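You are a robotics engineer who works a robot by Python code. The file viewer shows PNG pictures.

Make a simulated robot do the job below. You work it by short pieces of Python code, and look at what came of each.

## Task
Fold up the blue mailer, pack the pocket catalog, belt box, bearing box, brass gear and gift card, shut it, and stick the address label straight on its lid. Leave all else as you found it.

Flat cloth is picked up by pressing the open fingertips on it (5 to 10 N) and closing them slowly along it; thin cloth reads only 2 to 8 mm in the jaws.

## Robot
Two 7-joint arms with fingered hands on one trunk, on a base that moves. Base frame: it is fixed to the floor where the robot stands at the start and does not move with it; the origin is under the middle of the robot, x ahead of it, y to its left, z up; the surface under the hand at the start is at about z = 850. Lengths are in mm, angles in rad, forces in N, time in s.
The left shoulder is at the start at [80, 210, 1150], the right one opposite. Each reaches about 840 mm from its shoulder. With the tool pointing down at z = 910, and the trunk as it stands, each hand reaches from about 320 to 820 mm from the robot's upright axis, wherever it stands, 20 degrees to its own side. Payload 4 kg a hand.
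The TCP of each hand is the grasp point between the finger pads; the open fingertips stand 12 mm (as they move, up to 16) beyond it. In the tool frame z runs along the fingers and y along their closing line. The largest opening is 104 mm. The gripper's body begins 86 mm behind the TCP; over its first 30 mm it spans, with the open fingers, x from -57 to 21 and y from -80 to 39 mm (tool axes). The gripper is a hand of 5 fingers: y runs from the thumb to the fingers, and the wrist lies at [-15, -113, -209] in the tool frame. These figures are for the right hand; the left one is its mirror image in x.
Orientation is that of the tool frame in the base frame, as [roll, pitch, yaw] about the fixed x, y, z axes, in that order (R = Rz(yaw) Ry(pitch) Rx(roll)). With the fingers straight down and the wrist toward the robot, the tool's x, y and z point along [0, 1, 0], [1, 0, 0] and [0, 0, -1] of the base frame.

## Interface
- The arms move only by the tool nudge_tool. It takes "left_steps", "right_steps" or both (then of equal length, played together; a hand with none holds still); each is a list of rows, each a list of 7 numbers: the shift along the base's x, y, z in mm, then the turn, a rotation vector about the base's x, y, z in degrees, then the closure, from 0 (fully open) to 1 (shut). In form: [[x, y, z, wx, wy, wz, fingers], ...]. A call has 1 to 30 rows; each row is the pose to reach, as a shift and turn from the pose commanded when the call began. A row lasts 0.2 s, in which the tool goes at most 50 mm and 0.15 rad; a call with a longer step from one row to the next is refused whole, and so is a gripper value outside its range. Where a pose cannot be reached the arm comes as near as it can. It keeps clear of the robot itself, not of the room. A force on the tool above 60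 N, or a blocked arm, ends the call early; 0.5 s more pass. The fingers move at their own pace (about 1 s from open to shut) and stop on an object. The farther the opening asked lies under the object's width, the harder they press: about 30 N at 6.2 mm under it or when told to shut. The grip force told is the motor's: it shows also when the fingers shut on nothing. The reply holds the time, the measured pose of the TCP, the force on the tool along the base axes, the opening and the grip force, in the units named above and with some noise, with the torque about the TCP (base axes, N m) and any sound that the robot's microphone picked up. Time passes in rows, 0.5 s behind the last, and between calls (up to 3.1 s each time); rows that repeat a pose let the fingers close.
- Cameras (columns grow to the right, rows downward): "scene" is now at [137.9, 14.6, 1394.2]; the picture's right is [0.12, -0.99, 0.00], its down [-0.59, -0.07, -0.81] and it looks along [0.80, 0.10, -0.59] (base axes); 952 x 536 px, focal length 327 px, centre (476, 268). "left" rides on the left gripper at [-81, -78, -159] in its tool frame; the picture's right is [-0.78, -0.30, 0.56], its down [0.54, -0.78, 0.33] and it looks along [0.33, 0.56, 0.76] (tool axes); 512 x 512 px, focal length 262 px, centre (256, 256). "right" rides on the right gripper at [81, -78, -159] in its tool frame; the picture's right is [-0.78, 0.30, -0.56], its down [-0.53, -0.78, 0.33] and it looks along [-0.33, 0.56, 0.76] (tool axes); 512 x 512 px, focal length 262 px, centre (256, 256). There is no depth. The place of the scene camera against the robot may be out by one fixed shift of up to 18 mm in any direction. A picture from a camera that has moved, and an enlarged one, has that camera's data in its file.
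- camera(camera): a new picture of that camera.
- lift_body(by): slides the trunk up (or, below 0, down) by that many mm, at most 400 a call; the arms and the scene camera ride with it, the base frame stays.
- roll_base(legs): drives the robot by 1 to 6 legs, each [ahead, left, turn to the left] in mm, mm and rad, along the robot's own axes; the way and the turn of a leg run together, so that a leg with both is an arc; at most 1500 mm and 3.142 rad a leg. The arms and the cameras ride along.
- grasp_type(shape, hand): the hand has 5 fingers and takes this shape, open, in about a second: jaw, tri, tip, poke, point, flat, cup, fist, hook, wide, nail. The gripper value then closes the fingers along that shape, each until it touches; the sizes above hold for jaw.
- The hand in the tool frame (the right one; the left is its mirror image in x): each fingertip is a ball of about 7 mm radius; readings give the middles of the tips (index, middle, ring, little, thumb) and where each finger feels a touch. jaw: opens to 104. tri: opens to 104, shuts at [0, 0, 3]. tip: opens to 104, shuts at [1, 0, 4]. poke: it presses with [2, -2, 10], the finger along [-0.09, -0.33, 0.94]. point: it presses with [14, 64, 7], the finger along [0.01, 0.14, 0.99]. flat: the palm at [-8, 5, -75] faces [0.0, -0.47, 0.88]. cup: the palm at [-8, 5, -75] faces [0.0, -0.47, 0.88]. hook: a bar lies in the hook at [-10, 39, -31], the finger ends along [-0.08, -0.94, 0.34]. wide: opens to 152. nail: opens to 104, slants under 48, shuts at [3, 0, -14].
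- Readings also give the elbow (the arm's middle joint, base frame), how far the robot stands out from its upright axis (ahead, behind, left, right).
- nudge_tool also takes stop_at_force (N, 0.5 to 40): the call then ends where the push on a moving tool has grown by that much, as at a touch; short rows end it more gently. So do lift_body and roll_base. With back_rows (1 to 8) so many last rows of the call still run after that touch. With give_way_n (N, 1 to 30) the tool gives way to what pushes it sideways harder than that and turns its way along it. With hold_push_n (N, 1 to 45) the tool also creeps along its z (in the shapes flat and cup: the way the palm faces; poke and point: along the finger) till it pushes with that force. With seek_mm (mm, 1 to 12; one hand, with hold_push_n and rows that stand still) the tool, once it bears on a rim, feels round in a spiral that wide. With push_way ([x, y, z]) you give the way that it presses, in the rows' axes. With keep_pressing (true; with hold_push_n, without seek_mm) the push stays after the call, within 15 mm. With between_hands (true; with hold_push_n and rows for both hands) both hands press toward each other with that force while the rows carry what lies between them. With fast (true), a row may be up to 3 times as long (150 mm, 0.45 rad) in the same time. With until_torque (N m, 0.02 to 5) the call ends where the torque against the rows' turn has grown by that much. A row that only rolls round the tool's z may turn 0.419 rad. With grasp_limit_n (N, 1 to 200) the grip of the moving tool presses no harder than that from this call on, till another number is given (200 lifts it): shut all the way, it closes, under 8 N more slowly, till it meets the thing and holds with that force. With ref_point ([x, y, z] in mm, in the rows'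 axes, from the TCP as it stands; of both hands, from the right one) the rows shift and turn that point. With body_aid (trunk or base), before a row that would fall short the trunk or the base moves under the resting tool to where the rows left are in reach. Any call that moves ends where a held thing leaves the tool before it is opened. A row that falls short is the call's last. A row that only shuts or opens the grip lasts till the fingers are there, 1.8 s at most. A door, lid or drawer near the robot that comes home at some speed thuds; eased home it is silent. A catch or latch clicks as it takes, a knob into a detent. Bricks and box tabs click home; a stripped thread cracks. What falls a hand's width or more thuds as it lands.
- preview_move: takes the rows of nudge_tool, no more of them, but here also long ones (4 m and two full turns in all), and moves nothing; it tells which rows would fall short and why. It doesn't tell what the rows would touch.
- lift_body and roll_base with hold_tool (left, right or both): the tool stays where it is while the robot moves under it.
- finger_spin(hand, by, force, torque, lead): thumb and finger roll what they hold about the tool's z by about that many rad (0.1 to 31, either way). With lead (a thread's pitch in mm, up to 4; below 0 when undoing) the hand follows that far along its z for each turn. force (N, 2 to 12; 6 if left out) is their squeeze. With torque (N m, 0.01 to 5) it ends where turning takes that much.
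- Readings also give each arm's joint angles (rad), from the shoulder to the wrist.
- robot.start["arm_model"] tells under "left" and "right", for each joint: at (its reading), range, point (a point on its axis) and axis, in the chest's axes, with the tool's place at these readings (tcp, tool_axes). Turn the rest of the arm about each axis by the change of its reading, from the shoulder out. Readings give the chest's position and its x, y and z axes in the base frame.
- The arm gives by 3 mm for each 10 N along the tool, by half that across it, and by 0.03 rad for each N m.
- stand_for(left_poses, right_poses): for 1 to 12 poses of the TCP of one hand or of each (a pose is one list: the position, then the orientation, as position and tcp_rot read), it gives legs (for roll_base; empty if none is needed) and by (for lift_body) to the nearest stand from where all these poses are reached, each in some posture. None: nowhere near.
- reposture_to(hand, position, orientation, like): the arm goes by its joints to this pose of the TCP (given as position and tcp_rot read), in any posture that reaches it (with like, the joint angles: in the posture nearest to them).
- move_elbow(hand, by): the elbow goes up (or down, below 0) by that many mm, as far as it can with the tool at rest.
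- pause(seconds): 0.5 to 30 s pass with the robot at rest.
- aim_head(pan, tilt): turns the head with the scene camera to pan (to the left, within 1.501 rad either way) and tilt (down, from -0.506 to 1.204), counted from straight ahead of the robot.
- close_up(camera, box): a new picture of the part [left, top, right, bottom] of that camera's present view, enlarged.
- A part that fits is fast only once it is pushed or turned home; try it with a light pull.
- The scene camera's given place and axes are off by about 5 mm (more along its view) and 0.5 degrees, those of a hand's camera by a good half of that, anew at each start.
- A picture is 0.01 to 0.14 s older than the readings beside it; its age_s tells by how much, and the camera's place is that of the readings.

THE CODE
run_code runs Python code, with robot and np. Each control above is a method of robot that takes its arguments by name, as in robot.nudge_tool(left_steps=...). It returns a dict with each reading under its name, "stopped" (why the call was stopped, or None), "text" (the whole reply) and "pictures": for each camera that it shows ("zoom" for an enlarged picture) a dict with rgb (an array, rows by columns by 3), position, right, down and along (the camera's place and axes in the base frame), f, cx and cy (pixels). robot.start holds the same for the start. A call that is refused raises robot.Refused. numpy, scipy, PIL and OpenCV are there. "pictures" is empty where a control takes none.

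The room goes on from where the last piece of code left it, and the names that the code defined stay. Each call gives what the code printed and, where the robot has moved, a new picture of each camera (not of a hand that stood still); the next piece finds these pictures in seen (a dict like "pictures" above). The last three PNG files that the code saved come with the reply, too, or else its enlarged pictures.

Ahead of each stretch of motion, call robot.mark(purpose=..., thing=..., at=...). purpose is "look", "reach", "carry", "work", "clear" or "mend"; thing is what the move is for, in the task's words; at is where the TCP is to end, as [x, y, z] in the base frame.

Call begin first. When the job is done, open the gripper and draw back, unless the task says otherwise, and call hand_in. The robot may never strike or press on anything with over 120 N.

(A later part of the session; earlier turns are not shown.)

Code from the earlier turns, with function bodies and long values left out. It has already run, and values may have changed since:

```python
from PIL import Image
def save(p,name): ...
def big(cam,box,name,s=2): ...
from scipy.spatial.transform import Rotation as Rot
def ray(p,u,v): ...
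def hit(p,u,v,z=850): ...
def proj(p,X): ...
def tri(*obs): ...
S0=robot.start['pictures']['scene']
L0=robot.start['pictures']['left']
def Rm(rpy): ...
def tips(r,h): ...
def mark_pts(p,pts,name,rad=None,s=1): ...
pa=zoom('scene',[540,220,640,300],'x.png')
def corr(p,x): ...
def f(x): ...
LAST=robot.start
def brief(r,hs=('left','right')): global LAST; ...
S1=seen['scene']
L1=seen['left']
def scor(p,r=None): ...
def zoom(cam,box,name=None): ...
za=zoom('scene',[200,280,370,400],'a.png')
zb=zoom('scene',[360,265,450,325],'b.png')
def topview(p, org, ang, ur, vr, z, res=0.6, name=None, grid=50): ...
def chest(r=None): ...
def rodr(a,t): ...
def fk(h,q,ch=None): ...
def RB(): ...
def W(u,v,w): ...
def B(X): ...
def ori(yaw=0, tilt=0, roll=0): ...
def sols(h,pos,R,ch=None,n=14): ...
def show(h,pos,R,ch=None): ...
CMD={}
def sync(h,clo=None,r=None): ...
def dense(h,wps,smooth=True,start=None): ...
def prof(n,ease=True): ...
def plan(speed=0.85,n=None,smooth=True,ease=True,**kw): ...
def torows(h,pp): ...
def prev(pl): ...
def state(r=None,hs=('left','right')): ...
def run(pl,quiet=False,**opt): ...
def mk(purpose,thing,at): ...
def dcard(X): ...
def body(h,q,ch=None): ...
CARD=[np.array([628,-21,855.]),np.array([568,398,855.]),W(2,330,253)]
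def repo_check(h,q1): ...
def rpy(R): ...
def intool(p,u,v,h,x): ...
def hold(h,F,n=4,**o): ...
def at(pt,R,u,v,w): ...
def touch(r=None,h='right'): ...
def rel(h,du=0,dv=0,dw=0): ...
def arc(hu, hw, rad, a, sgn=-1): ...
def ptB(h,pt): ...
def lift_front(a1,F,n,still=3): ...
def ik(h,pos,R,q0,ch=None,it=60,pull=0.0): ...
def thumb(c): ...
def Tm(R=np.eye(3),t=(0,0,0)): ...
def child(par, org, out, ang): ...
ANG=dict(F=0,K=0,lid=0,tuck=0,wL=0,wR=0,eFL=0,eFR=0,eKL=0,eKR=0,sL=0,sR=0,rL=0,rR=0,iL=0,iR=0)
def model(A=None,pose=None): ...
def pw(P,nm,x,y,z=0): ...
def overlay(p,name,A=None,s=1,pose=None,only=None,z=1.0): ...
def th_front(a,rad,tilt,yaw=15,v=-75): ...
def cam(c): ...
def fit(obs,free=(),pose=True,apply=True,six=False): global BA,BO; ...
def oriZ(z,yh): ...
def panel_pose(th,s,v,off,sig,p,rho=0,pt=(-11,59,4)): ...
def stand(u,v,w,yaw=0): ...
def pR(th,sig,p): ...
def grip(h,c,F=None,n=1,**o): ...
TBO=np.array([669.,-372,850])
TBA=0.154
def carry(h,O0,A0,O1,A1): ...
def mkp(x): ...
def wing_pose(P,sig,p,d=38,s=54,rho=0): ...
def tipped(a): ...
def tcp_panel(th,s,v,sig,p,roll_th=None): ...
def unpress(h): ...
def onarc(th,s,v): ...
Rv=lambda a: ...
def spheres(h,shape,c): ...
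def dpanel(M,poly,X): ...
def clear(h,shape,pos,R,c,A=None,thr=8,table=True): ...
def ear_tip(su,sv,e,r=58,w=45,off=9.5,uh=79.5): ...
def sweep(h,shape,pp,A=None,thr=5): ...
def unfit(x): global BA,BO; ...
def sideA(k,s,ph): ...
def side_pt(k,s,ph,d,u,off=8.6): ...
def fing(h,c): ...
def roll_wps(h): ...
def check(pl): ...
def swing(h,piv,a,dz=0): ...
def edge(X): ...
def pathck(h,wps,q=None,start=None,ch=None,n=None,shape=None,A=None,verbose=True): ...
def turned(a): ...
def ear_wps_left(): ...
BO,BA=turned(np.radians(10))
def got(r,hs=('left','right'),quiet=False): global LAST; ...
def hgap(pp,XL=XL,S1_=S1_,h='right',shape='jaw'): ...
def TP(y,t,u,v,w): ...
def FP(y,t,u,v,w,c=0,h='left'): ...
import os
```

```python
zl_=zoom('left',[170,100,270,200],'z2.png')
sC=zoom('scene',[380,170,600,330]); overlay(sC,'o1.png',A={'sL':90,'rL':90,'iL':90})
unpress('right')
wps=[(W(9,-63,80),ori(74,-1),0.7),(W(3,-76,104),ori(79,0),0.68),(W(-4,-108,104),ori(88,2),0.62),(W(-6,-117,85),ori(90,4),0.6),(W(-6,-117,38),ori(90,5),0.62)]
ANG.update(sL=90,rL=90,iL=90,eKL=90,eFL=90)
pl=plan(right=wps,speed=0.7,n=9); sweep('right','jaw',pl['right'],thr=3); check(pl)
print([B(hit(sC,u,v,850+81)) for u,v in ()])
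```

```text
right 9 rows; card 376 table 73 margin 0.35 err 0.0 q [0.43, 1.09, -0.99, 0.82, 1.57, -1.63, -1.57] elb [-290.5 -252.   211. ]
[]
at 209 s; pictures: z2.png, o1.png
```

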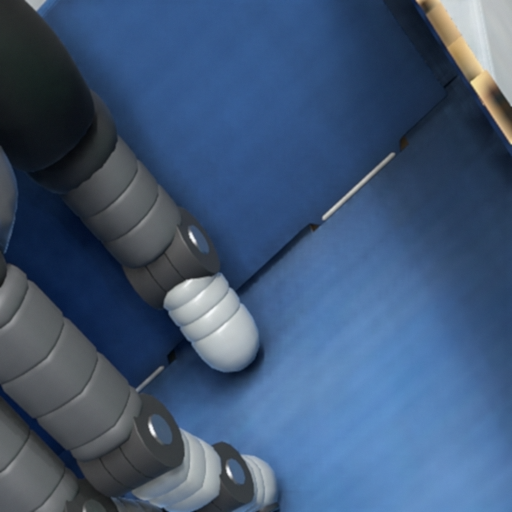

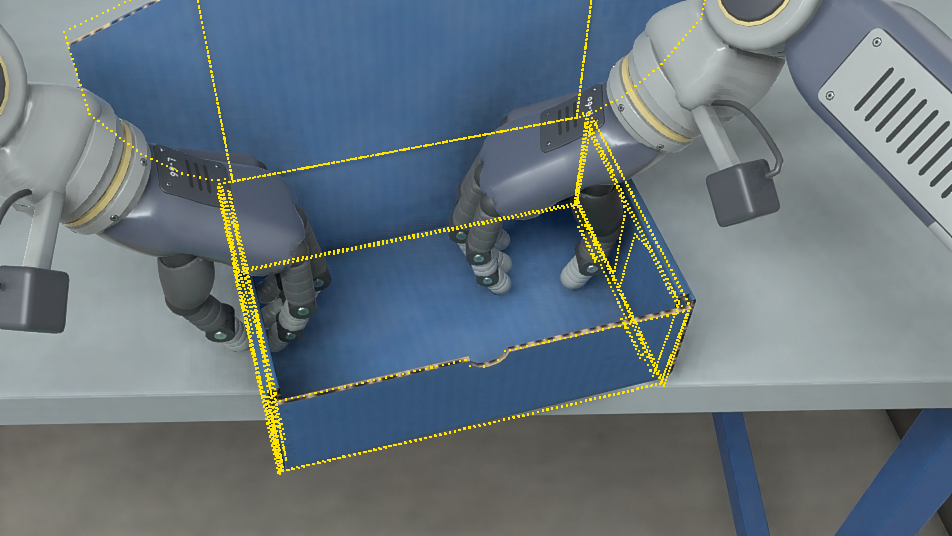

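```python
wps=[(W(9,-63,80),ori(74,-1),0.7),(W(3,-76,104),ori(79,0),0.68),(W(-4,-109,104),ori(88,2),0.62),(W(-6,-118.5,85),ori(90,4),0.6),(W(-6,-118.5,39),ori(90,5),0.62)]
pl=plan(right=wps,speed=0.7,n=9)
mk('reach','blue mailer',wps[-1][0])
r=run(pl,quiet=True)
mk('work','blue mailer',W(-6,-118,37))
r=grip('right',1.0,30)
r=run(plan(right=[(W(-6,-118,37),ori(90,-7),1.0)],n=3))
zl_=zoom('left',[170,100,270,200],'z2.png')
```

```text
.. {'heard': 'click, click, click, click'}
t 213.5 stopped:  {'left_mean force': [-0.35, -0.14, 1.31], 'right_mean force': [-0.31, 0.15, 0.15]}
L [ -2.8 116.4  38.2] yaw -90 roll 0 tilt 0 F [ 0.7 -1.   0.3] gap 10.2 grip 30.0 elb [-187.5  428.   134.8] q [0.67, 0.76, -1.03, 1.54, 1.14, -1.45, -0.78]
R [  -7.1 -117.    40.5] yaw 91 roll 0 tilt 5 F [-1.   0.5 -0.1] gap 0.9 grip 30.3 elb [-291.7 -260.9  216.5] q [0.47, 1.11, -1.08, 0.87, 1.65, -1.6, -1.55]
  touch left [[-7.8, 109.0, 35.5], [9.3, 110.6, 35.9], [22.8, 110.7, 40.6], [38.9, 110.2, 50.3], [-1.8, 119.9, 36.4]]
  touch right [[-12.6, -117.5, 38.4], [4.3, -117.5, 37.0], [19.6, -117.6, 39.9], [35.6, -117.8, 52.0], [-7.7, -127.9, 36.1]]
t 214.6 stopped:  {}
L [ -3.  116.5  38.3] yaw -90 roll 0 tilt 0 F [ 0.5 -1.6  2.2] gap 10.0 grip 30.3 elb [-192.   429.1  136.2] q [0.67, 0.76, -1.03, 1.54, 1.14, -1.45, -0.78]
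R [  -6.6 -115.7   38.9] yaw 91 roll -0 tilt -7 F [-1.1  1.1  2.3] gap 1.4 grip 29.9 elb [-286.  -263.3  227.4] q [0.46, 1.14, -1.16, 0.99, 1.51, -1.56, -1.41]
  touch left [[-9.7, 110.1, 35.2], [9.3, 110.1, 36.5], [22.8, 110.0, 41.0], [40.2, 109.9, 49.9], [-3.3, 119.4, 37.7]]
  touch right [[-12.0, -118.1, 36.0], [1.8, -118.6, 35.4], [20.2, -117.7, 38.5], [34.7, -116.9, 52.1], [-6.5, -127.1, 38.2]]
at 215 s; pictures: scene, right, z2.png
```

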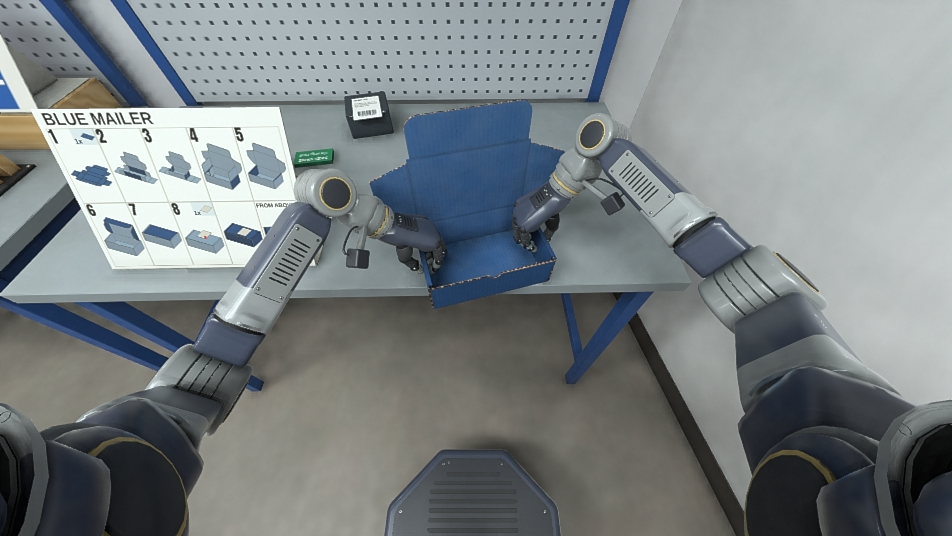

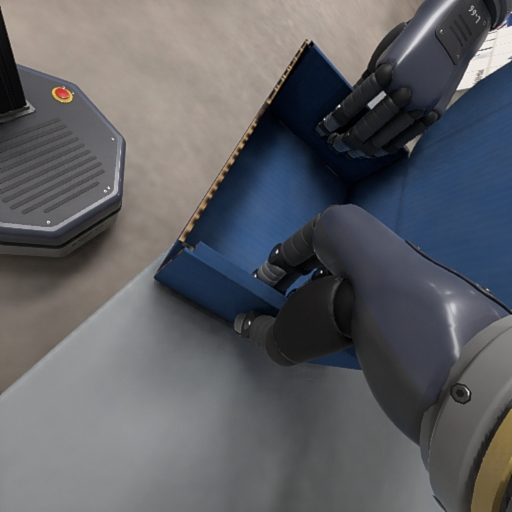

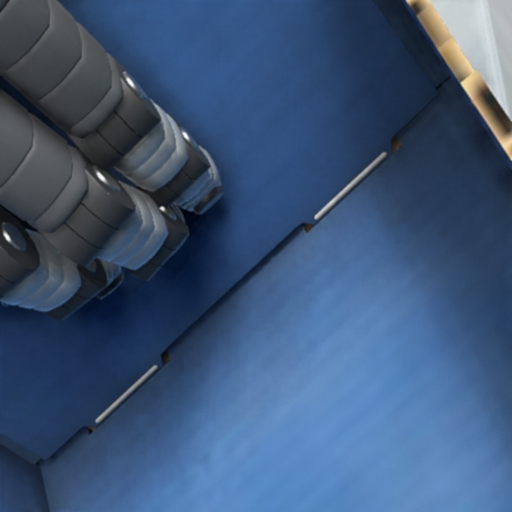

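```python
print(LAST['right_fingertips'],LAST['left_fingertips'])
def zat(c,X,half,name=None):
    p=cam(c); u,v=proj(p,X); 
    if c=='scene': return zoom(c,[int(u-half*1.776),int(v-half),int(u+half*1.776),int(v+half)],name)
    u=np.clip(u,half,512-half); v=np.clip(v,half,512-half)
    return zoom(c,[int(u-half),int(v-half),int(u+half),int(v+half)],name)
a=zat('left',W(-40,-114,2),22); b=zat('right',W(-40,114,2),22)
c=zat('left',W(40,-114,2),22); d=zat('right',W(40,114,2),22)
g=lambda p:np.clip((p['rgb']/255.)**0.6*255,0,255).astype(np.uint8)
Image.fromarray(np.vstack([np.hstack([g(a),g(b)[:,::-1]]),np.hstack([g(c),g(d)[:,::-1]])])).save('h.png')
sC=zoom('scene',[380,190,600,330],'z1.png')
```

```text
[[4.5, 2.4, 1.7], [-8.9, 3.3, 4.6], [-27.4, 3.5, 0.1], [-40.3, 2.2, -13.5], [-0.6, -15.6, 2.5]] [[-7.0, 11.1, 2.9], [11.9, 11.1, 1.7], [26.1, 10.5, -1.7], [42.4, 11.7, -11.0], [-0.4, -7.8, 0.9]]
at 215 s; pictures: h.png, z1.png
```

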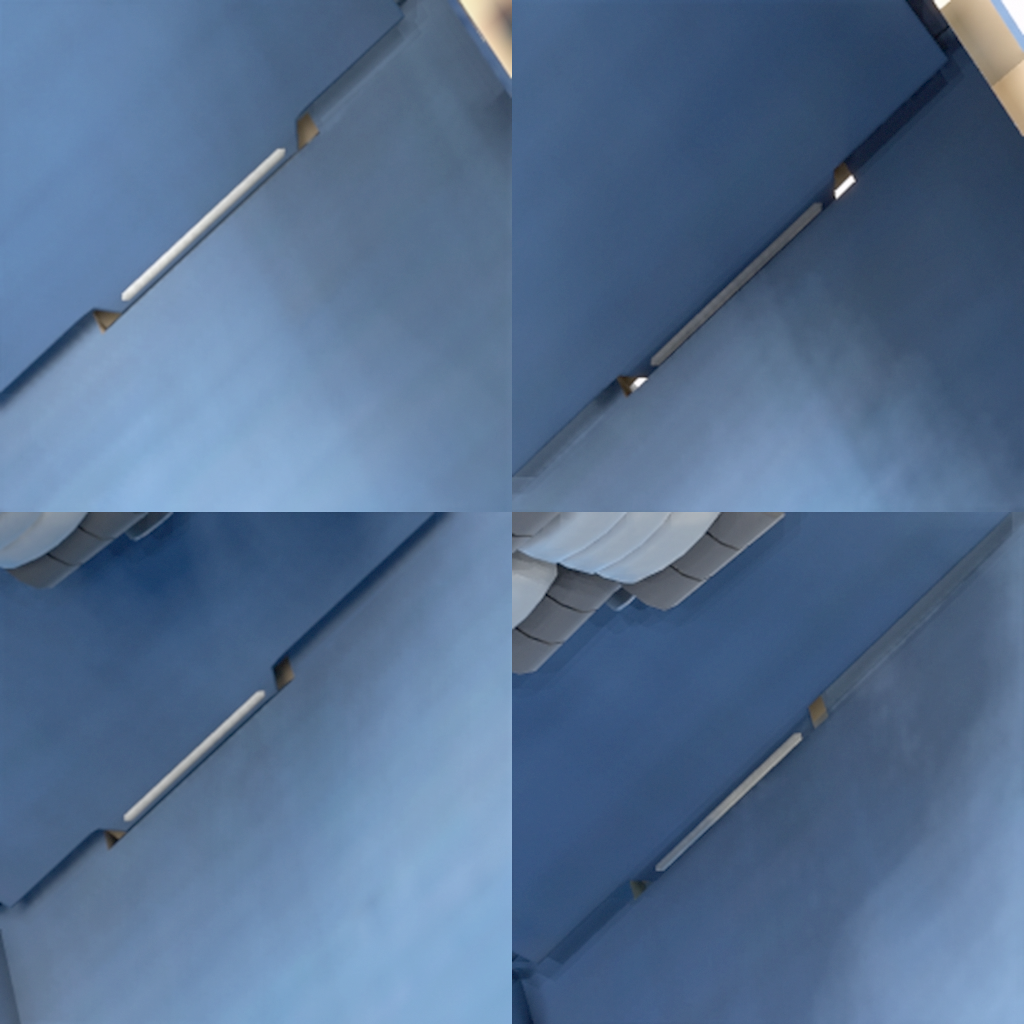

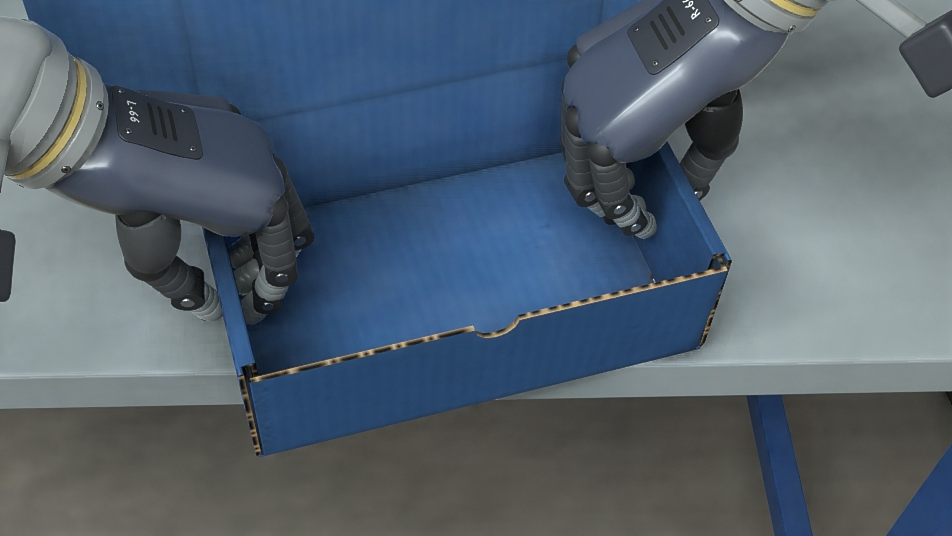

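```python
TD=np.array([np.cos(TBA),np.sin(TBA),0]);TS=np.array([-np.sin(TBA),np.cos(TBA),0]);T0=np.array([TBO[0],TBO[1],850.])-46*TD
def Tw(d,s,w=0): return T0+d*TD+s*TS+[0,0,w]
def Tb(X): X=np.array(X,float)-T0; return np.round(np.stack([X@TD,X@TS,X[...,2]],-1),1)
Sx=cam('scene')
print('wall',Tb(hit(Sx,612,293,0)),Tb(hit(Sx,745,532,0)),'legs',Tb(hit(Sx,571,383,0)),Tb(hit(Sx,258,390,0)),Tb(hit(Sx,215,390,0)))
obs=[(sC,'F',77.5,-11,473,328),(sC,'F',77.5,11,520,317),(sC,'F',77.5,-118,251,380),(sC,'F',77.5,118,727,268),(sC,'F',0,-118,262,454),(sC,'F',0,118,699,347)]
for p,u0,v0 in ((a,-24.5,-112),(b,-24.5,112)): pass
x=fit(obs,free=('F',),apply=False)
print(Tb(BO),np.degrees(BA-TBA))
sync('left',1.0);sync('right',1.0)
O0=(CMD['left'][0]+CMD['right'][0])/2;O0[2]=850
for d,s in ((120,-100),(110,-80)):
    O1=Tw(d-5,s)
    pl=plan(**{h:[carry(h,O0,BA,O0+(O1-O0)*t,BA+(TBA-BA)*t)+(1.0,) for t in (0.33,0.66,1)] for h in ('left','right')},n=8)
    check(pl); prev(pl)
```

```text
wall [ 495.6 -697.8 -850. ] [-456.3 -893.1 -850. ] legs [  53.  -399.6 -850. ] [  55.9  913.3 -850. ] [  60.2 1090.6 -850. ]
pose [ 5.5 -5.5  0.8  0.   0.  -0. ] {'F': 86.7} res [1.2 0.1 0.2 0.5 1.  2.7]
[51.6  8.   0. ] 13.741112527586951
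left 8 rows; card 147 table 91 margin 0.61 err 0.0 q [0.12, 1.1, -0.89, 0.79, 1.34, -1.34, -1.12] elb [-105.2  309.9  210.4]
right 8 rows; card 425 table 92 margin 0.41 err 0.0 q [0.52, 1.18, -0.99, 0.72, 1.41, -1.59, -1.52] elb [-295.5 -277.5  233.5]
every row is in reach
left fingertips at the last pose, as now bent (base frame): [[729.0, -359.0, 884.0], [748.0, -356.0, 885.0], [762.0, -354.0, 889.0], [779.0, -351.0, 899.0], [733.0, -339.0, 886.0]]
right fingertips at the last pose, as now bent (base frame): [[763.0, -573.0, 885.0], [777.0, -570.0, 883.0], [794.0, -567.0, 887.0], [808.0, -564.0, 900.0], [771.0, -590.0, 886.0]]
left 8 rows; card 144 table 91 margin 0.60 err 0.0 q [0.2, 1.07, -0.94, 0.89, 1.36, -1.35, -1.1] elb [-107.9  332.9  204.2]
right 8 rows; card 424 table 92 margin 0.43 err 0.0 q [0.54, 1.15, -1.04, 0.83, 1.43, -1.57, -1.44] elb [-302.4 -279.4  227.1]
every row is in reach
left fingertips at the last pose, as now bent (base frame): [[716.0, -340.0, 884.0], [735.0, -338.0, 885.0], [749.0, -335.0, 889.0], [766.0, -333.0, 899.0], [720.0, -321.0, 886.0]]
right fingertips at the last pose, as now bent (base frame): [[750.0, -555.0, 885.0], [764.0, -552.0, 883.0], [781.0, -549.0, 887.0], [795.0, -546.0, 900.0], [758.0, -572.0, 886.0]]
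at 215 s; pictures: scene
```

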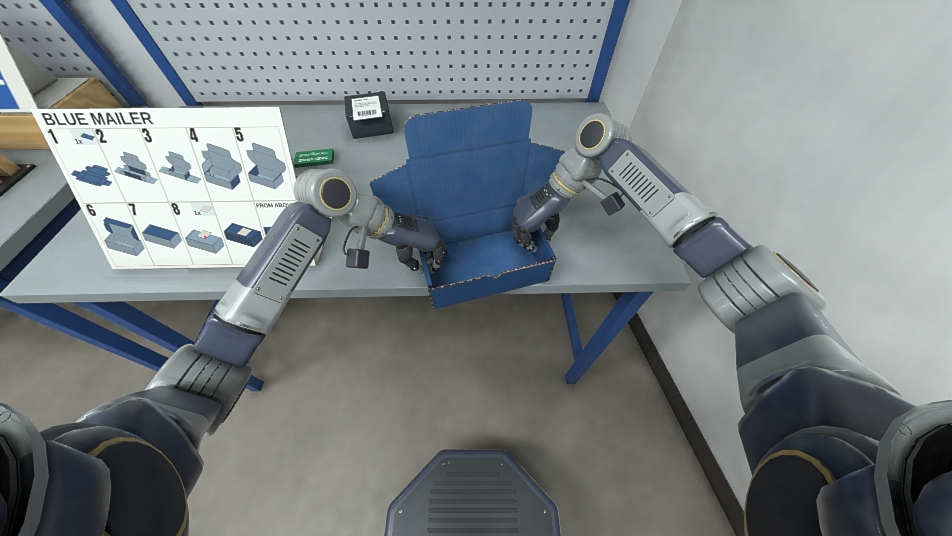

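```python
x=fit(obs,free=('F',))
print(B(CMD['left'][0]),B(CMD['right'][0]))
O1=Tw(120,-100); BOa,BAa=BO.copy(),BA
pl=plan(**{h:[(lambda pr:(pr[0]+[0,0,1.0],pr[1],1.0))(carry(h,BOa,BAa,BOa+(O1-BOa)*t,BAa+(TBA-BAa)*t)) for t in (0.33,0.66,1)] for h in ('left','right')},n=9)
mk('carry','blue mailer',pl['right'][-1][0])
r=run(pl,quiet=True)
BO,BA=O1.copy(),TBA
state()
sC=zoom('scene',[400,150,640,310]); overlay(sC,'o1.png')
```

```text
pose [ 5.5 -5.5  0.8  0.   0.  -0. ] {'F': 86.7} res [1.2 0.1 0.2 0.5 1.  2.7]
[ -6.7 122.   38.3] [ -13.7 -110.1   38.9]
  .. {'heard': 'click, click'}
  !! left off by [-1.9 -3.7 -1.4]
L [ -7.7 117.9  37.9] yaw -91 roll -0 tilt -0 F [-0.7  2.   3.7] gap 9.3 grip 30.7 elb [-246.   389.8  208.9] q [0.14, 1.09, -0.91, 0.83, 1.34, -1.35, -1.1]
R [ -14.5 -109.5   39.4] yaw 90 roll 0 tilt -7 F [ 0.1 -0.9 -1.1] gap 0.3 grip 29.9 elb [-299.2 -247.1  241.8] q [0.58, 1.2, -1.13, 0.81, 1.53, -1.55, -1.46]
at 217 s; pictures: scene, right, left, o1.png
```

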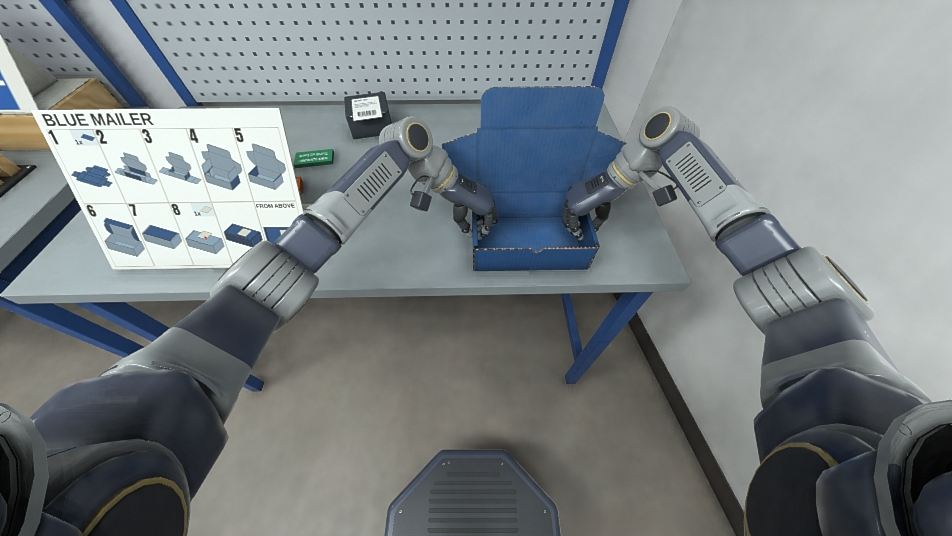

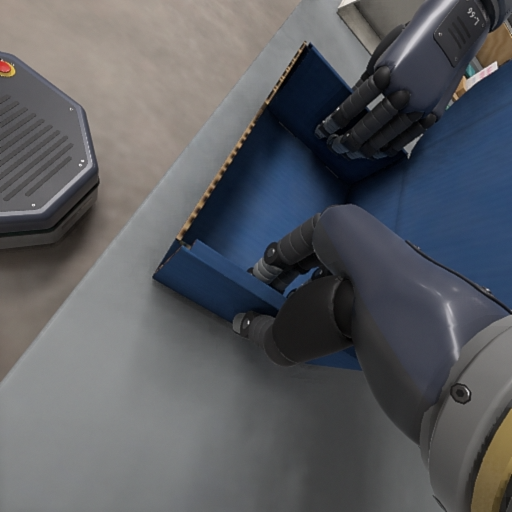

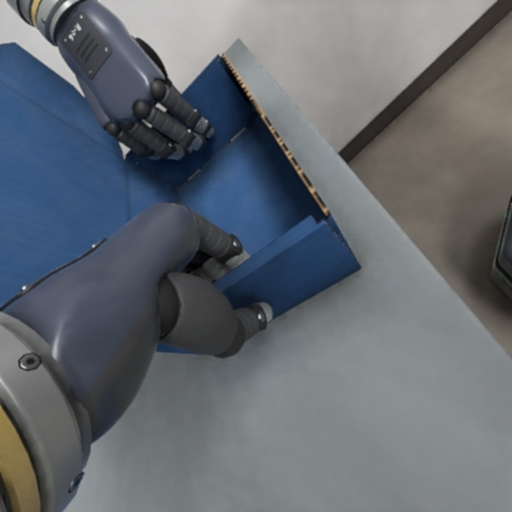

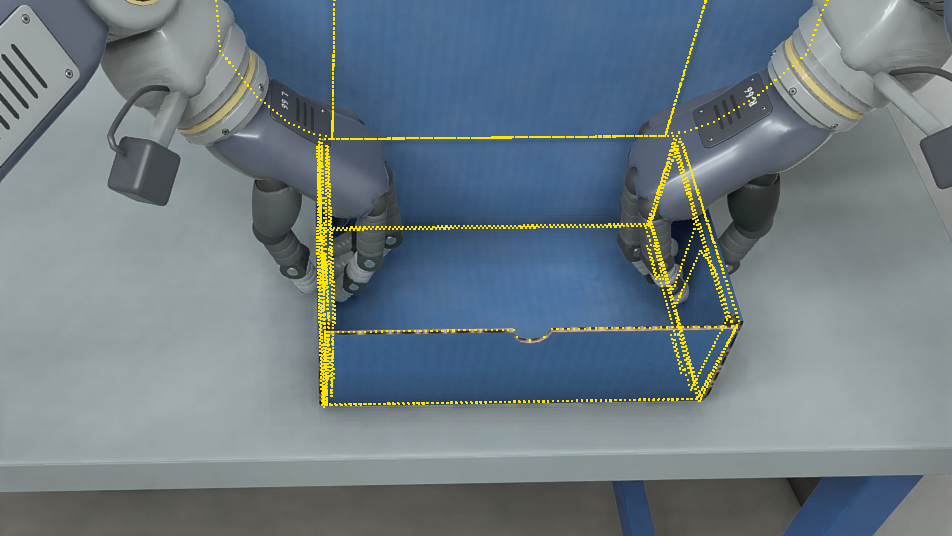

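```python
for z in (850,865,885):
    print(z,'cat',[Tb(hit(za,u,v,z)).tolist() for u,v in ((375,110),(315,107),(297,195),(135,225),(188,175))])
    print('  board',[Tb(hit(za,u,v,z)).tolist() for u,v in ((610,136),(372,120),(527,252))])
    print('  stand',[Tb(hit(za,u,v,z)).tolist() for u,v in ((405,218),(503,222),(527,190))])
Rn=cam('right')
a=zoom('right',[330,0,512,150],'a.png')
b=zoom('scene',[280,135,360,205],'b.png')
c=L1.copy(); Image.fromarray(L1['rgb'][220:320,170:300]).resize((1040,800),Image.LANCZOS).save('c.png')
```

```text
850 cat [[552.9, 764.8, 0.0], [552.1, 808.5, 0.0], [469.5, 765.5, 0.0], [434.8, 851.0, 0.0], [480.5, 849.3, 0.0]]
  board [[542.3, 588.2, 0.0], [542.9, 760.6, 0.0], [435.1, 589.6, 0.0]]
  stand [[456.2, 683.1, 0.0], [458.5, 618.4, 0.0], [487.4, 618.0, 0.0]]
865 cat [[537.7, 749.3, 15.0], [536.9, 792.1, 15.0], [456.0, 750.0, 15.0], [422.1, 833.7, 15.0], [466.8, 832.0, 15.0]]
  board [[527.3, 576.5, 15.0], [527.9, 745.2, 15.0], [422.4, 577.9, 15.0]]
  stand [[443.0, 669.4, 15.0], [445.2, 606.1, 15.0], [473.6, 605.7, 15.0]]
885 cat [[517.4, 728.7, 35.0], [516.6, 770.2, 35.0], [438.0, 729.4, 35.0], [405.2, 810.7, 35.0], [448.5, 809.0, 35.0]]
  board [[507.3, 560.9, 35.0], [507.8, 724.7, 35.0], [405.4, 562.3, 35.0]]
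  stand [[425.4, 651.1, 35.0], [427.6, 589.6, 35.0], [455.1, 589.2, 35.0]]
at 217 s; pictures: a.png, b.png, c.png
```

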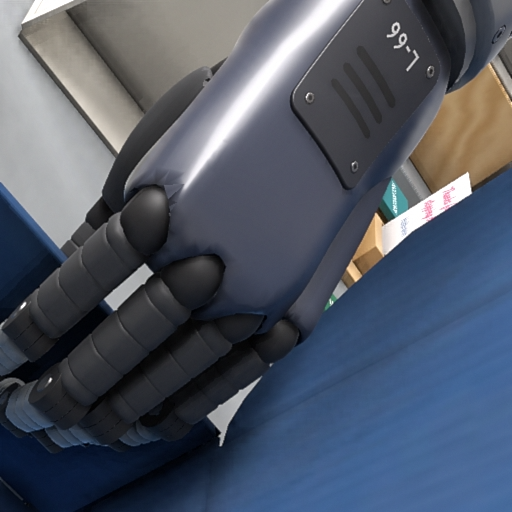

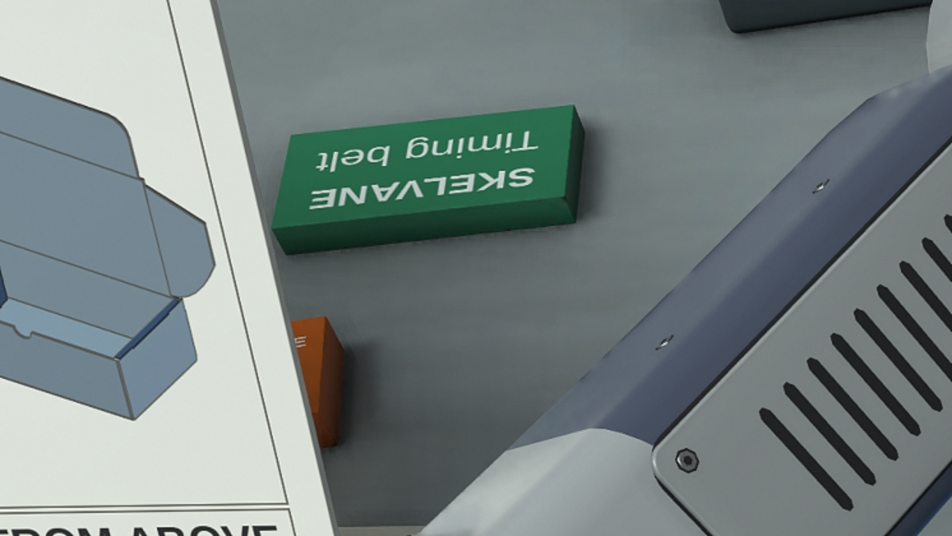

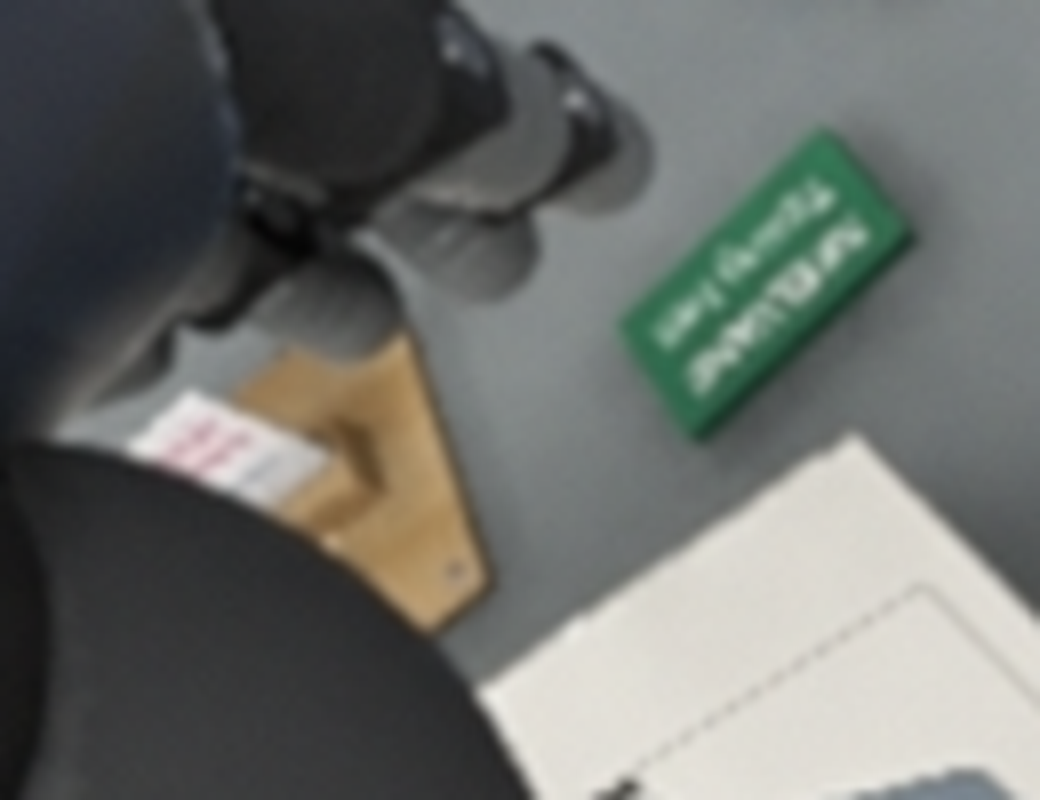

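```python
pB=b
for nm,p1,p2 in (('belt TL',(291,135),(667,233)),('TR',(575,105),(827,225)),('FR',(561,197),(811,289)),('FL',(272,229),(641,301)),('FLbot',(286,254),(646,312)),('FRbot',(575,221),(814,303)),('bear TR',(326,317),(657,372))):
    X,res=tri((pB,)+p1,(za,)+p2); print(nm,Tb(X),np.round(res,1),Tb(hit(pB,*p1,850 if 'bot' in nm else 868)))
print('bear',[Tb(hit(za,u,v,872)).tolist() for u,v in ((657,372),(636,448),(604,377),(604,451))],Tb(hit(za,641,461,850)))
lb=zat('scene',Tw(585,272,70),28,'a.png')
```

```text
belt TL [451.8 504.9   7.8] [0.9 0.9] [437.2 497.3  18. ]
TR [465.2 405.   10.4] [0.9 0.9] [454.1 400.9  18. ]
FR [416.7 399.3   6. ] [2. 2.] [400.3 393.6  18. ]
FL [396.6 495.4   8.2] [0.7 0.7] [383.5 488.2  18. ]
FLbot [397.7 495.8  -3.1] [0.7 0.7] [393.7 494.1   0. ]
FRbot [411.  395.8   0. ] [1.4 1.4] [411.2 397.3   0. ]
bear TR [344.7 460.6  11.3] [0.9 0.9] [336.3 456.5  18. ]
bear [[336.9, 453.1, 22.0], [287.9, 441.9, 22.0], [331.0, 481.1, 22.0], [284.6, 458.1, 22.0]] [294.7 448.4   0. ]
at 217 s; pictures: a.png
```

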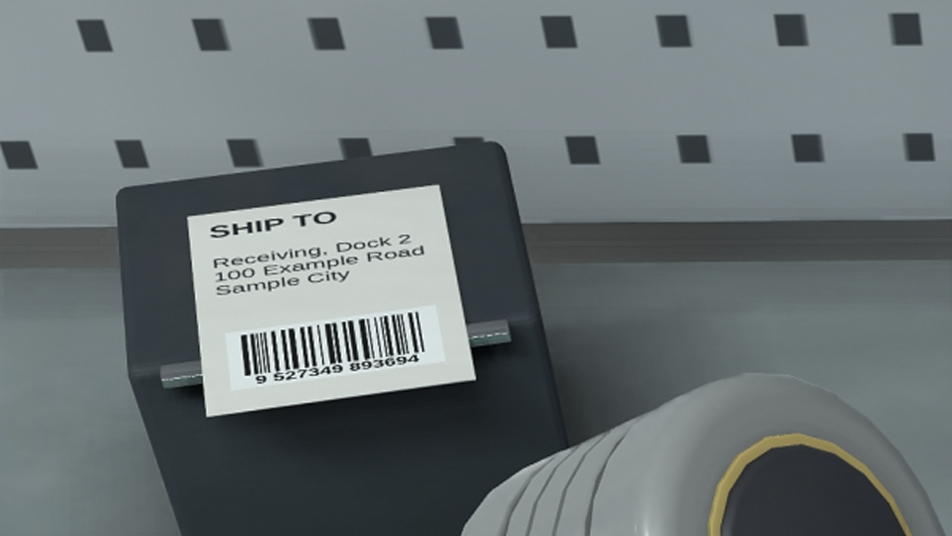

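```python
def chT(d,s,hd,z):
    a=TBA+np.radians(hd); Rz=Rot.from_euler('z',a).as_matrix(); P=Tw(d,s); P=P+Rz@np.array([5.7,0,0]); P[2]=z; return P,Rz
def oriT(yaw=0,tilt=0,roll=0):
    return Rot.from_euler('z',TBA).as_matrix()@RB().T@ori(yaw,tilt,roll)
PM=None
def obst(h,q,ch,boxes=True):
    global PM
    bd=body(h,q,ch);X=np.array([b[0] for b in bd]);rr=np.array([b[1] for b in bd])
    dc=(dcard(X)-rr).min(); T=Tb(X); dt=(np.hypot(np.minimum(T[:,0],0),np.maximum(T[:,2],0))-rr).min()
    db=min((dpanel(M,poly,X)-rr).min() for nm,(M,poly) in PM.items() if nm in('lid','tuck','wL','wR','F','sL','sR')) if boxes else 999
    return dc,dt,db
PM=model()
QN={'left':np.array([0.7,0.9,-1.0,1.4,1.1,-1.4,-0.6]),'right':np.array([0.6,0.9,-1.0,1.4,1.1,-1.4,-0.6])}
def evalst(h,pos,R,st,q0=None):
    ch=chT(*st); q,e,mg,P=ik(h,pos,R,QN[h] if q0 is None else q0,ch,it=45,pull=0.15)
    return (q,e,mg,P)+obst(h,q,ch)
def scan(h,pos,R,ds,ss,hs,zs,top=5):
    out=[]
    for d in ds:
      for s in ss:
        for hd in hs:
          for z in zs:
            q,e,mg,P,dc,dt,db=evalst(h,pos,R,(d,s,hd,z))
            if e<2: out.append((min(dc,db,dt,mg*250,(q[3]-0.3)*250),(d,s,hd,z),round(dc),round(db),round(mg,2),np.round(q,2).tolist(),Tb(P[3]).tolist()))
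    out.sort(key=lambda o:-o[0])
    for o in out[:top]: print('  ',round(o[0]),*o[1:])
    return out
import time;t0=time.time()
for h,ss in (('left',(-150,-50,50)),('right',(250,350,450))):
  for nm,pos,R in (('belt y100',Tw(428,448,11),oriT(100)),('belt y10 r25',Tw(428,448,11),oriT(10,0,25)),('bear y102',Tw(313,478,11),oriT(102,5)),('bear y102 t15',Tw(313,478,11),oriT(102,15))):
    print(h,nm,'wrist',Tb(pos+R@np.array([15 if h=='left' else -15,-113,-209]))); scan(h,pos,R,(-220,-140),ss,(-20,0,20),(1200,1350),3)
print(time.time()-t0)
```

```text
left belt y100 wrist [432.9 334.1 220. ]
   58 (-140, -50, -20, 1200) 65 81 0.36 [0.89, 0.76, -0.13, 1.09, -0.53, -1.64, 1.21] [173.6, 219.0, 120.2]
   46 (-140, -50, -20, 1350) 46 98 0.65 [0.92, 0.7, -0.25, 0.68, -0.49, -1.27, 1.5] [158.0, 218.7, 259.6]
   35 (-220, -50, -20, 1200) 35 112 0.49 [0.84, 1.06, -0.31, 0.58, -0.37, -1.52, 1.42] [148.2, 242.9, 187.2]
left belt y10 r25 wrist [329.7 354.8 206.8]
   40 (-140, -150, -20, 1200) 40 67 0.59 [1.28, 0.72, -0.21, 1.12, 0.18, -1.07, -0.71] [115.1, 166.4, 111.6]
   25 (-140, -150, -20, 1350) 25 78 0.58 [1.29, 0.67, -0.31, 0.7, 0.25, -0.59, -0.74] [105.7, 159.1, 253.3]
   20 (-220, -150, -20, 1200) 20 111 0.65 [1.22, 0.95, -0.46, 0.76, 0.26, -0.9, -0.5] [73.3, 203.3, 162.9]
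left bear y102 wrist [325.5 347.  209.4]
   34 (-220, -150, -20, 1200) 34 75 0.62 [1.07, 0.89, -0.08, 0.82, -0.6, -1.38, 1.13] [94.0, 165.4, 147.0]
   33 (-140, -150, -20, 1350) 33 53 0.71 [1.16, 0.62, -0.01, 0.77, -0.69, -1.04, 1.23] [118.2, 131.8, 244.6]
   31 (-140, -150, -20, 1200) 37 31 0.61 [1.09, 0.69, 0.12, 1.17, -0.66, -1.4, 0.9] [140.4, 133.5, 106.1]
left bear y102 t15 wrist [332.3 315.2 183.6]
   58 (-220, -150, -20, 1200) 63 60 0.68 [1.02, 0.82, -0.08, 0.87, -0.79, -1.33, 1.23] [89.0, 146.4, 130.8]
   49 (-140, -50, -20, 1350) 49 89 0.76 [1.06, 0.34, -0.24, 1.08, -0.84, -1.25, 1.52] [67.9, 174.4, 211.2]
   47 (-140, -150, 0, 1200) 58 88 0.54 [0.72, 0.7, -0.27, 1.07, -0.69, -1.47, 1.25] [73.5, 181.3, 109.2]
right belt y100 wrist [462.4 339.3 220. ]
   64 (-140, 350, 20, 1350) 78 66 0.62 [0.29, 0.8, -0.81, 0.65, 1.23, -1.15, -1.44] [215.5, 178.6, 280.6]
   56 (-140, 450, 0, 1200) 64 56 0.57 [0.1, 1.08, -0.88, 0.74, 1.37, -1.43, -1.34] [198.1, 197.8, 196.8]
   51 (-220, 350, 20, 1200) 61 57 0.47 [0.23, 1.15, -0.73, 0.51, 1.29, -1.38, -1.37] [197.1, 197.9, 213.3]
right belt y10 r25 wrist [334.4 328.  194.1]
   49 (-220, 350, 0, 1200) 52 60 0.81 [-0.08, 0.94, -0.76, 0.84, 0.65, -0.86, 0.58] [98.0, 144.3, 163.1]
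   49 (-220, 350, 20, 1200) 55 55 0.98 [0.46, 0.7, -0.78, 1.28, 0.51, -1.03, 0.62] [109.8, 145.5, 111.6]
   49 (-140, 350, -20, 1200) 54 51 0.78 [-0.46, 0.97, -0.81, 0.82, 0.66, -0.84, 0.63] [105.2, 134.5, 169.1]
right bear y102 wrist [354.9 353.2 209.4]
   38 (-220, 450, 20, 1200) 38 63 0.57 [0.78, 0.85, -1.09, 1.3, 1.41, -1.43, -1.16] [122.9, 172.6, 145.8]
   38 (-140, 350, -20, 1200) 38 60 0.59 [-0.56, 1.08, -0.79, 0.62, 1.36, -1.28, -1.25] [121.4, 163.9, 197.8]
   37 (-220, 350, 0, 1200) 37 67 0.62 [-0.18, 1.06, -0.77, 0.66, 1.34, -1.31, -1.26] [116.9, 170.0, 192.7]
right bear y102 t15 wrist [361.6 321.4 183.6]
   53 (-140, 350, 0, 1350) 53 67 0.61 [-0.16, 0.69, -0.68, 0.65, 1.41, -1.09, -1.61] [122.4, 155.7, 259.7]
   53 (-140, 350, -20, 1200) 53 58 0.58 [-0.53, 1.02, -0.68, 0.62, 1.46, -1.28, -1.39] [111.3, 154.7, 180.0]
   53 (-220, 450, 20, 1200) 53 78 0.55 [0.8, 0.77, -0.98, 1.24, 1.5, -1.46, -1.3] [103.6, 177.9, 126.7]
10.764328241348267
at 217 s; pictures: none, as the robot has not moved
```

```python
print('gift right'); scan('right',Tw(465,637,85),oriT(0),(-140,-180),(620,680),(-10,0,10),(1380,1460),6)
print('gift right y30'); scan('right',Tw(465,637,85),oriT(0,-10),(-140,-180),(620,680),(-10,0,10),(1380,1460),4)
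print('cat left'); scan('left',Tw(470,792,14),oriT(-90),(-140,-180),(620,680),(-10,0,10),(1150,1220,1280),6)
print('gear left'); scan('left',Tw(220,863,10),oriT(0),(-140,-220),(150,250,350),(-10,10,30),(1200,),6)
print(Tb(LAST['chest position']),np.degrees(LAST['robot x, y, heading'][2]-TBA))
```

```text
gift right
   36 (-140, 680, -10, 1460) 36 387 0.46 [-0.32, 0.79, -0.77, 0.5, 0.07, -0.67, 0.82] [108.6, 473.0, 389.6]
   35 (-180, 680, 0, 1460) 35 392 0.48 [-0.12, 0.78, -0.75, 0.52, 0.07, -0.67, 0.78] [104.1, 478.9, 387.2]
   34 (-140, 620, 0, 1460) 34 345 0.59 [-0.22, 0.72, -0.75, 0.62, -0.05, -0.78, 0.97] [128.9, 437.4, 375.8]
   32 (-180, 620, 10, 1460) 32 353 0.61 [-0.0, 0.7, -0.74, 0.65, -0.05, -0.77, 0.91] [120.8, 445.9, 372.1]
   25 (-140, 680, 0, 1460) 25 362 0.75 [-0.02, 0.63, -0.77, 0.79, -0.03, -0.78, 0.81] [107.7, 458.7, 359.0]
   25 (-140, 620, 10, 1460) 25 327 0.84 [0.06, 0.56, -0.75, 0.87, -0.13, -0.87, 0.93] [127.3, 429.6, 349.0]
gift right y30
   57 (-140, 680, 0, 1460) 57 373 0.58 [-0.06, 0.77, -0.83, 0.62, 0.27, -0.87, 0.68] [143.7, 466.7, 386.5]
   55 (-180, 680, 10, 1460) 55 382 0.59 [0.15, 0.77, -0.81, 0.63, 0.27, -0.86, 0.63] [137.0, 476.9, 384.8]
   50 (-140, 620, 10, 1460) 50 336 0.7 [0.05, 0.7, -0.81, 0.74, 0.16, -0.95, 0.81] [162.7, 435.0, 372.9]
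   42 (-140, 680, 10, 1460) 42 356 0.84 [0.25, 0.62, -0.84, 0.87, 0.17, -0.96, 0.67] [141.2, 459.8, 358.9]
cat left
   67 (-140, 620, -10, 1150) 95 719 0.41 [0.73, 1.14, -0.96, 0.91, 1.49, -1.6, -1.35] [196.4, 966.1, 164.5]
   67 (-140, 620, -10, 1220) 90 731 0.49 [0.69, 1.03, -0.93, 0.8, 1.4, -1.52, -1.49] [188.0, 948.5, 205.4]
   67 (-140, 620, -10, 1280) 74 732 0.56 [0.62, 0.96, -0.86, 0.65, 1.33, -1.44, -1.63] [186.2, 927.8, 248.2]
   67 (-140, 620, 0, 1150) 95 732 0.42 [0.4, 1.2, -0.86, 0.67, 1.43, -1.59, -1.43] [190.6, 948.9, 180.4]
   67 (-140, 680, -10, 1150) 131 732 0.47 [0.63, 1.12, -0.96, 0.96, 1.46, -1.54, -1.24] [207.9, 1003.2, 159.5]
   67 (-140, 680, -10, 1220) 117 732 0.55 [0.6, 1.0, -0.93, 0.85, 1.38, -1.46, -1.37] [196.5, 986.6, 199.8]
gear left
   1 (-140, 350, 10, 1200) 1 542 0.49 [1.22, 0.48, -0.54, 1.59, 0.71, -1.52, -0.71] [-82.9, 693.1, 76.6]
   1 (-220, 250, -10, 1200) 1 446 0.44 [1.43, 0.8, -0.25, 1.03, 0.73, -1.46, -0.99] [-43.1, 633.9, 127.5]
   1 (-220, 350, 30, 1200) 1 625 0.87 [0.62, 0.9, -0.89, 1.1, 0.9, -1.13, -0.4] [-172.0, 785.2, 154.5]
   1 (-140, 150, -10, 1200) 1 326 0.29 [1.58, 1.07, -0.26, 0.54, 0.84, -1.42, -1.31] [14.9, 593.1, 190.7]
   1 (-140, 250, 30, 1200) 1 512 0.8 [0.81, 0.94, -0.81, 0.98, 1.04, -1.21, -0.73] [-130.6, 702.3, 161.9]
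   1 (-140, 250, -10, 1200) 1 401 0.36 [1.48, 0.69, -0.04, 1.19, 0.64, -1.65, -1.15] [23.4, 611.7, 107.2]
[-464.3   36.9  359.3] -1.6042818263663048
at 217 s; pictures: none, as the robot has not moved
```

```python
Sx=cam('scene'); x0,y0,h0=LAST['robot x, y, heading']
for z in (200,250,300,350):
    print(z,[np.round(Rot.from_euler('z',-h0).apply(hit(Sx,u,v,z)-[x0,y0,0])[:2]).tolist() for u,v in ((444,450),(506,450),(386,510),(560,510))])
lg=zoom('scene',[150,290,330,400],'a.png')
wR=[(W(-14,-112,100),ori(88,-3),0.62),(W(-50,-108,128),ori(60,-4),0.62),(Tw(0,-150,135),oriT(5,-8),0.62)]
wL=[(W(-8,120,100),ori(-90,0),0.62),(W(-50,200,128),ori(-82,0),0.4),(Tw(-10,330,135),oriT(-70,0),0.1)]
pl=plan(left=wL,right=wR,speed=0.8); check(pl); sweep('left','jaw',pl['left'][1:],thr=6); sweep('right','jaw',pl['right'][1:],thr=6)
```

```text
200 [[260.0, 89.0], [260.0, -114.0], [103.0, 252.0], [103.0, -267.0]]
250 [[254.0, 85.0], [255.0, -109.0], [103.0, 242.0], [103.0, -256.0]]
300 [[248.0, 81.0], [249.0, -104.0], [104.0, 231.0], [104.0, -245.0]]
350 [[242.0, 78.0], [243.0, -100.0], [104.0, 221.0], [105.0, -234.0]]
left 14 rows; card 133 table 106 margin 0.42 err 0.0 q [1.24, 1.14, -1.15, 1.55, 1.65, -1.59, -0.95] elb [-424.9  601.9  226.8]
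right 14 rows; card 477 table 111 margin 0.37 err 0.0 q [0.9, 1.32, -1.4, 1.92, 1.01, -1.48, 0.83] elb [-354.2 -319.6  281.4]
left 0 [(2, 'itip', 'iL'), (2, 'mtip', 'iL'), (2, 'rtip', 'iL'), (2, 'rtip', 'rL'), (4, 'itip', 'rL')]
right 0 [(6, 'ttip', 'rR'), (6, 'ttip', 'sR')]
at 217 s; pictures: a.png
```

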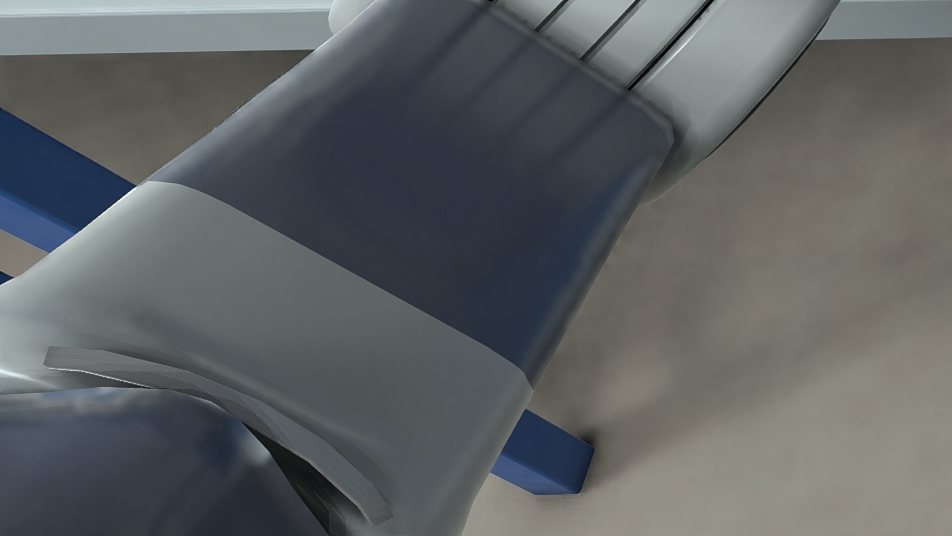

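```python
sync('left',1.0);sync('right',1.0)
mk('clear','blue mailer',wR[-1][0])
r=run({h:[(CMD[h][0],CMD[h][1],0.62)] for h in ('left','right')},quiet=True,grasp_limit_n=200)
wR=[(W(-14,-113,104),ori(88,-3),0.62),(W(-50,-108,130),ori(60,-4),0.62),(Tw(0,-150,135),oriT(5,-8),0.62)]
wL=[(W(-8,118,104),ori(-90,0),0.62),(W(-30,160,128),ori(-86,0),0.55),(Tw(-10,330,135),oriT(-70,0),0.1)]
# the left hand has the shorter turn: let both rise straight first
pl=plan(left=wL,right=wR,speed=0.85)
sweep('left','jaw',pl['left'],thr=3); sweep('right','jaw',pl['right'],thr=3)
r=run(pl)
sC=zoom('scene',[410,70,650,290],'z1.png'); overlay(sC,'o1.png')
```

```text
.. {'left_mean force': [-0.22, 0.27, 0.12], 'right_mean force': [-0.04, -0.12, -0.08], 'heard': 'click, click, click, click'}
t 223.7 stopped:  {}
L [-131.8  432.7  136.4] yaw -70 roll 0 tilt 0 F [ 0.9  0.7 -0.3] gap 94.4 grip 0.0 elb [-408.3  566.7  180.6] q [1.13, 0.97, -0.88, 1.56, 1.46, -1.79, -0.96]
R [-120.7  -49.5  132.5] yaw 5 roll 0 tilt -8 F [-0.   0.5 -0.2] gap 40.1 grip 0.1 elb [-356.  -287.7  218.1] q [0.84, 1.11, -1.22, 1.92, 0.86, -1.66, 0.7]
at 224 s; pictures: scene, right, left, z1.png, o1.png
```

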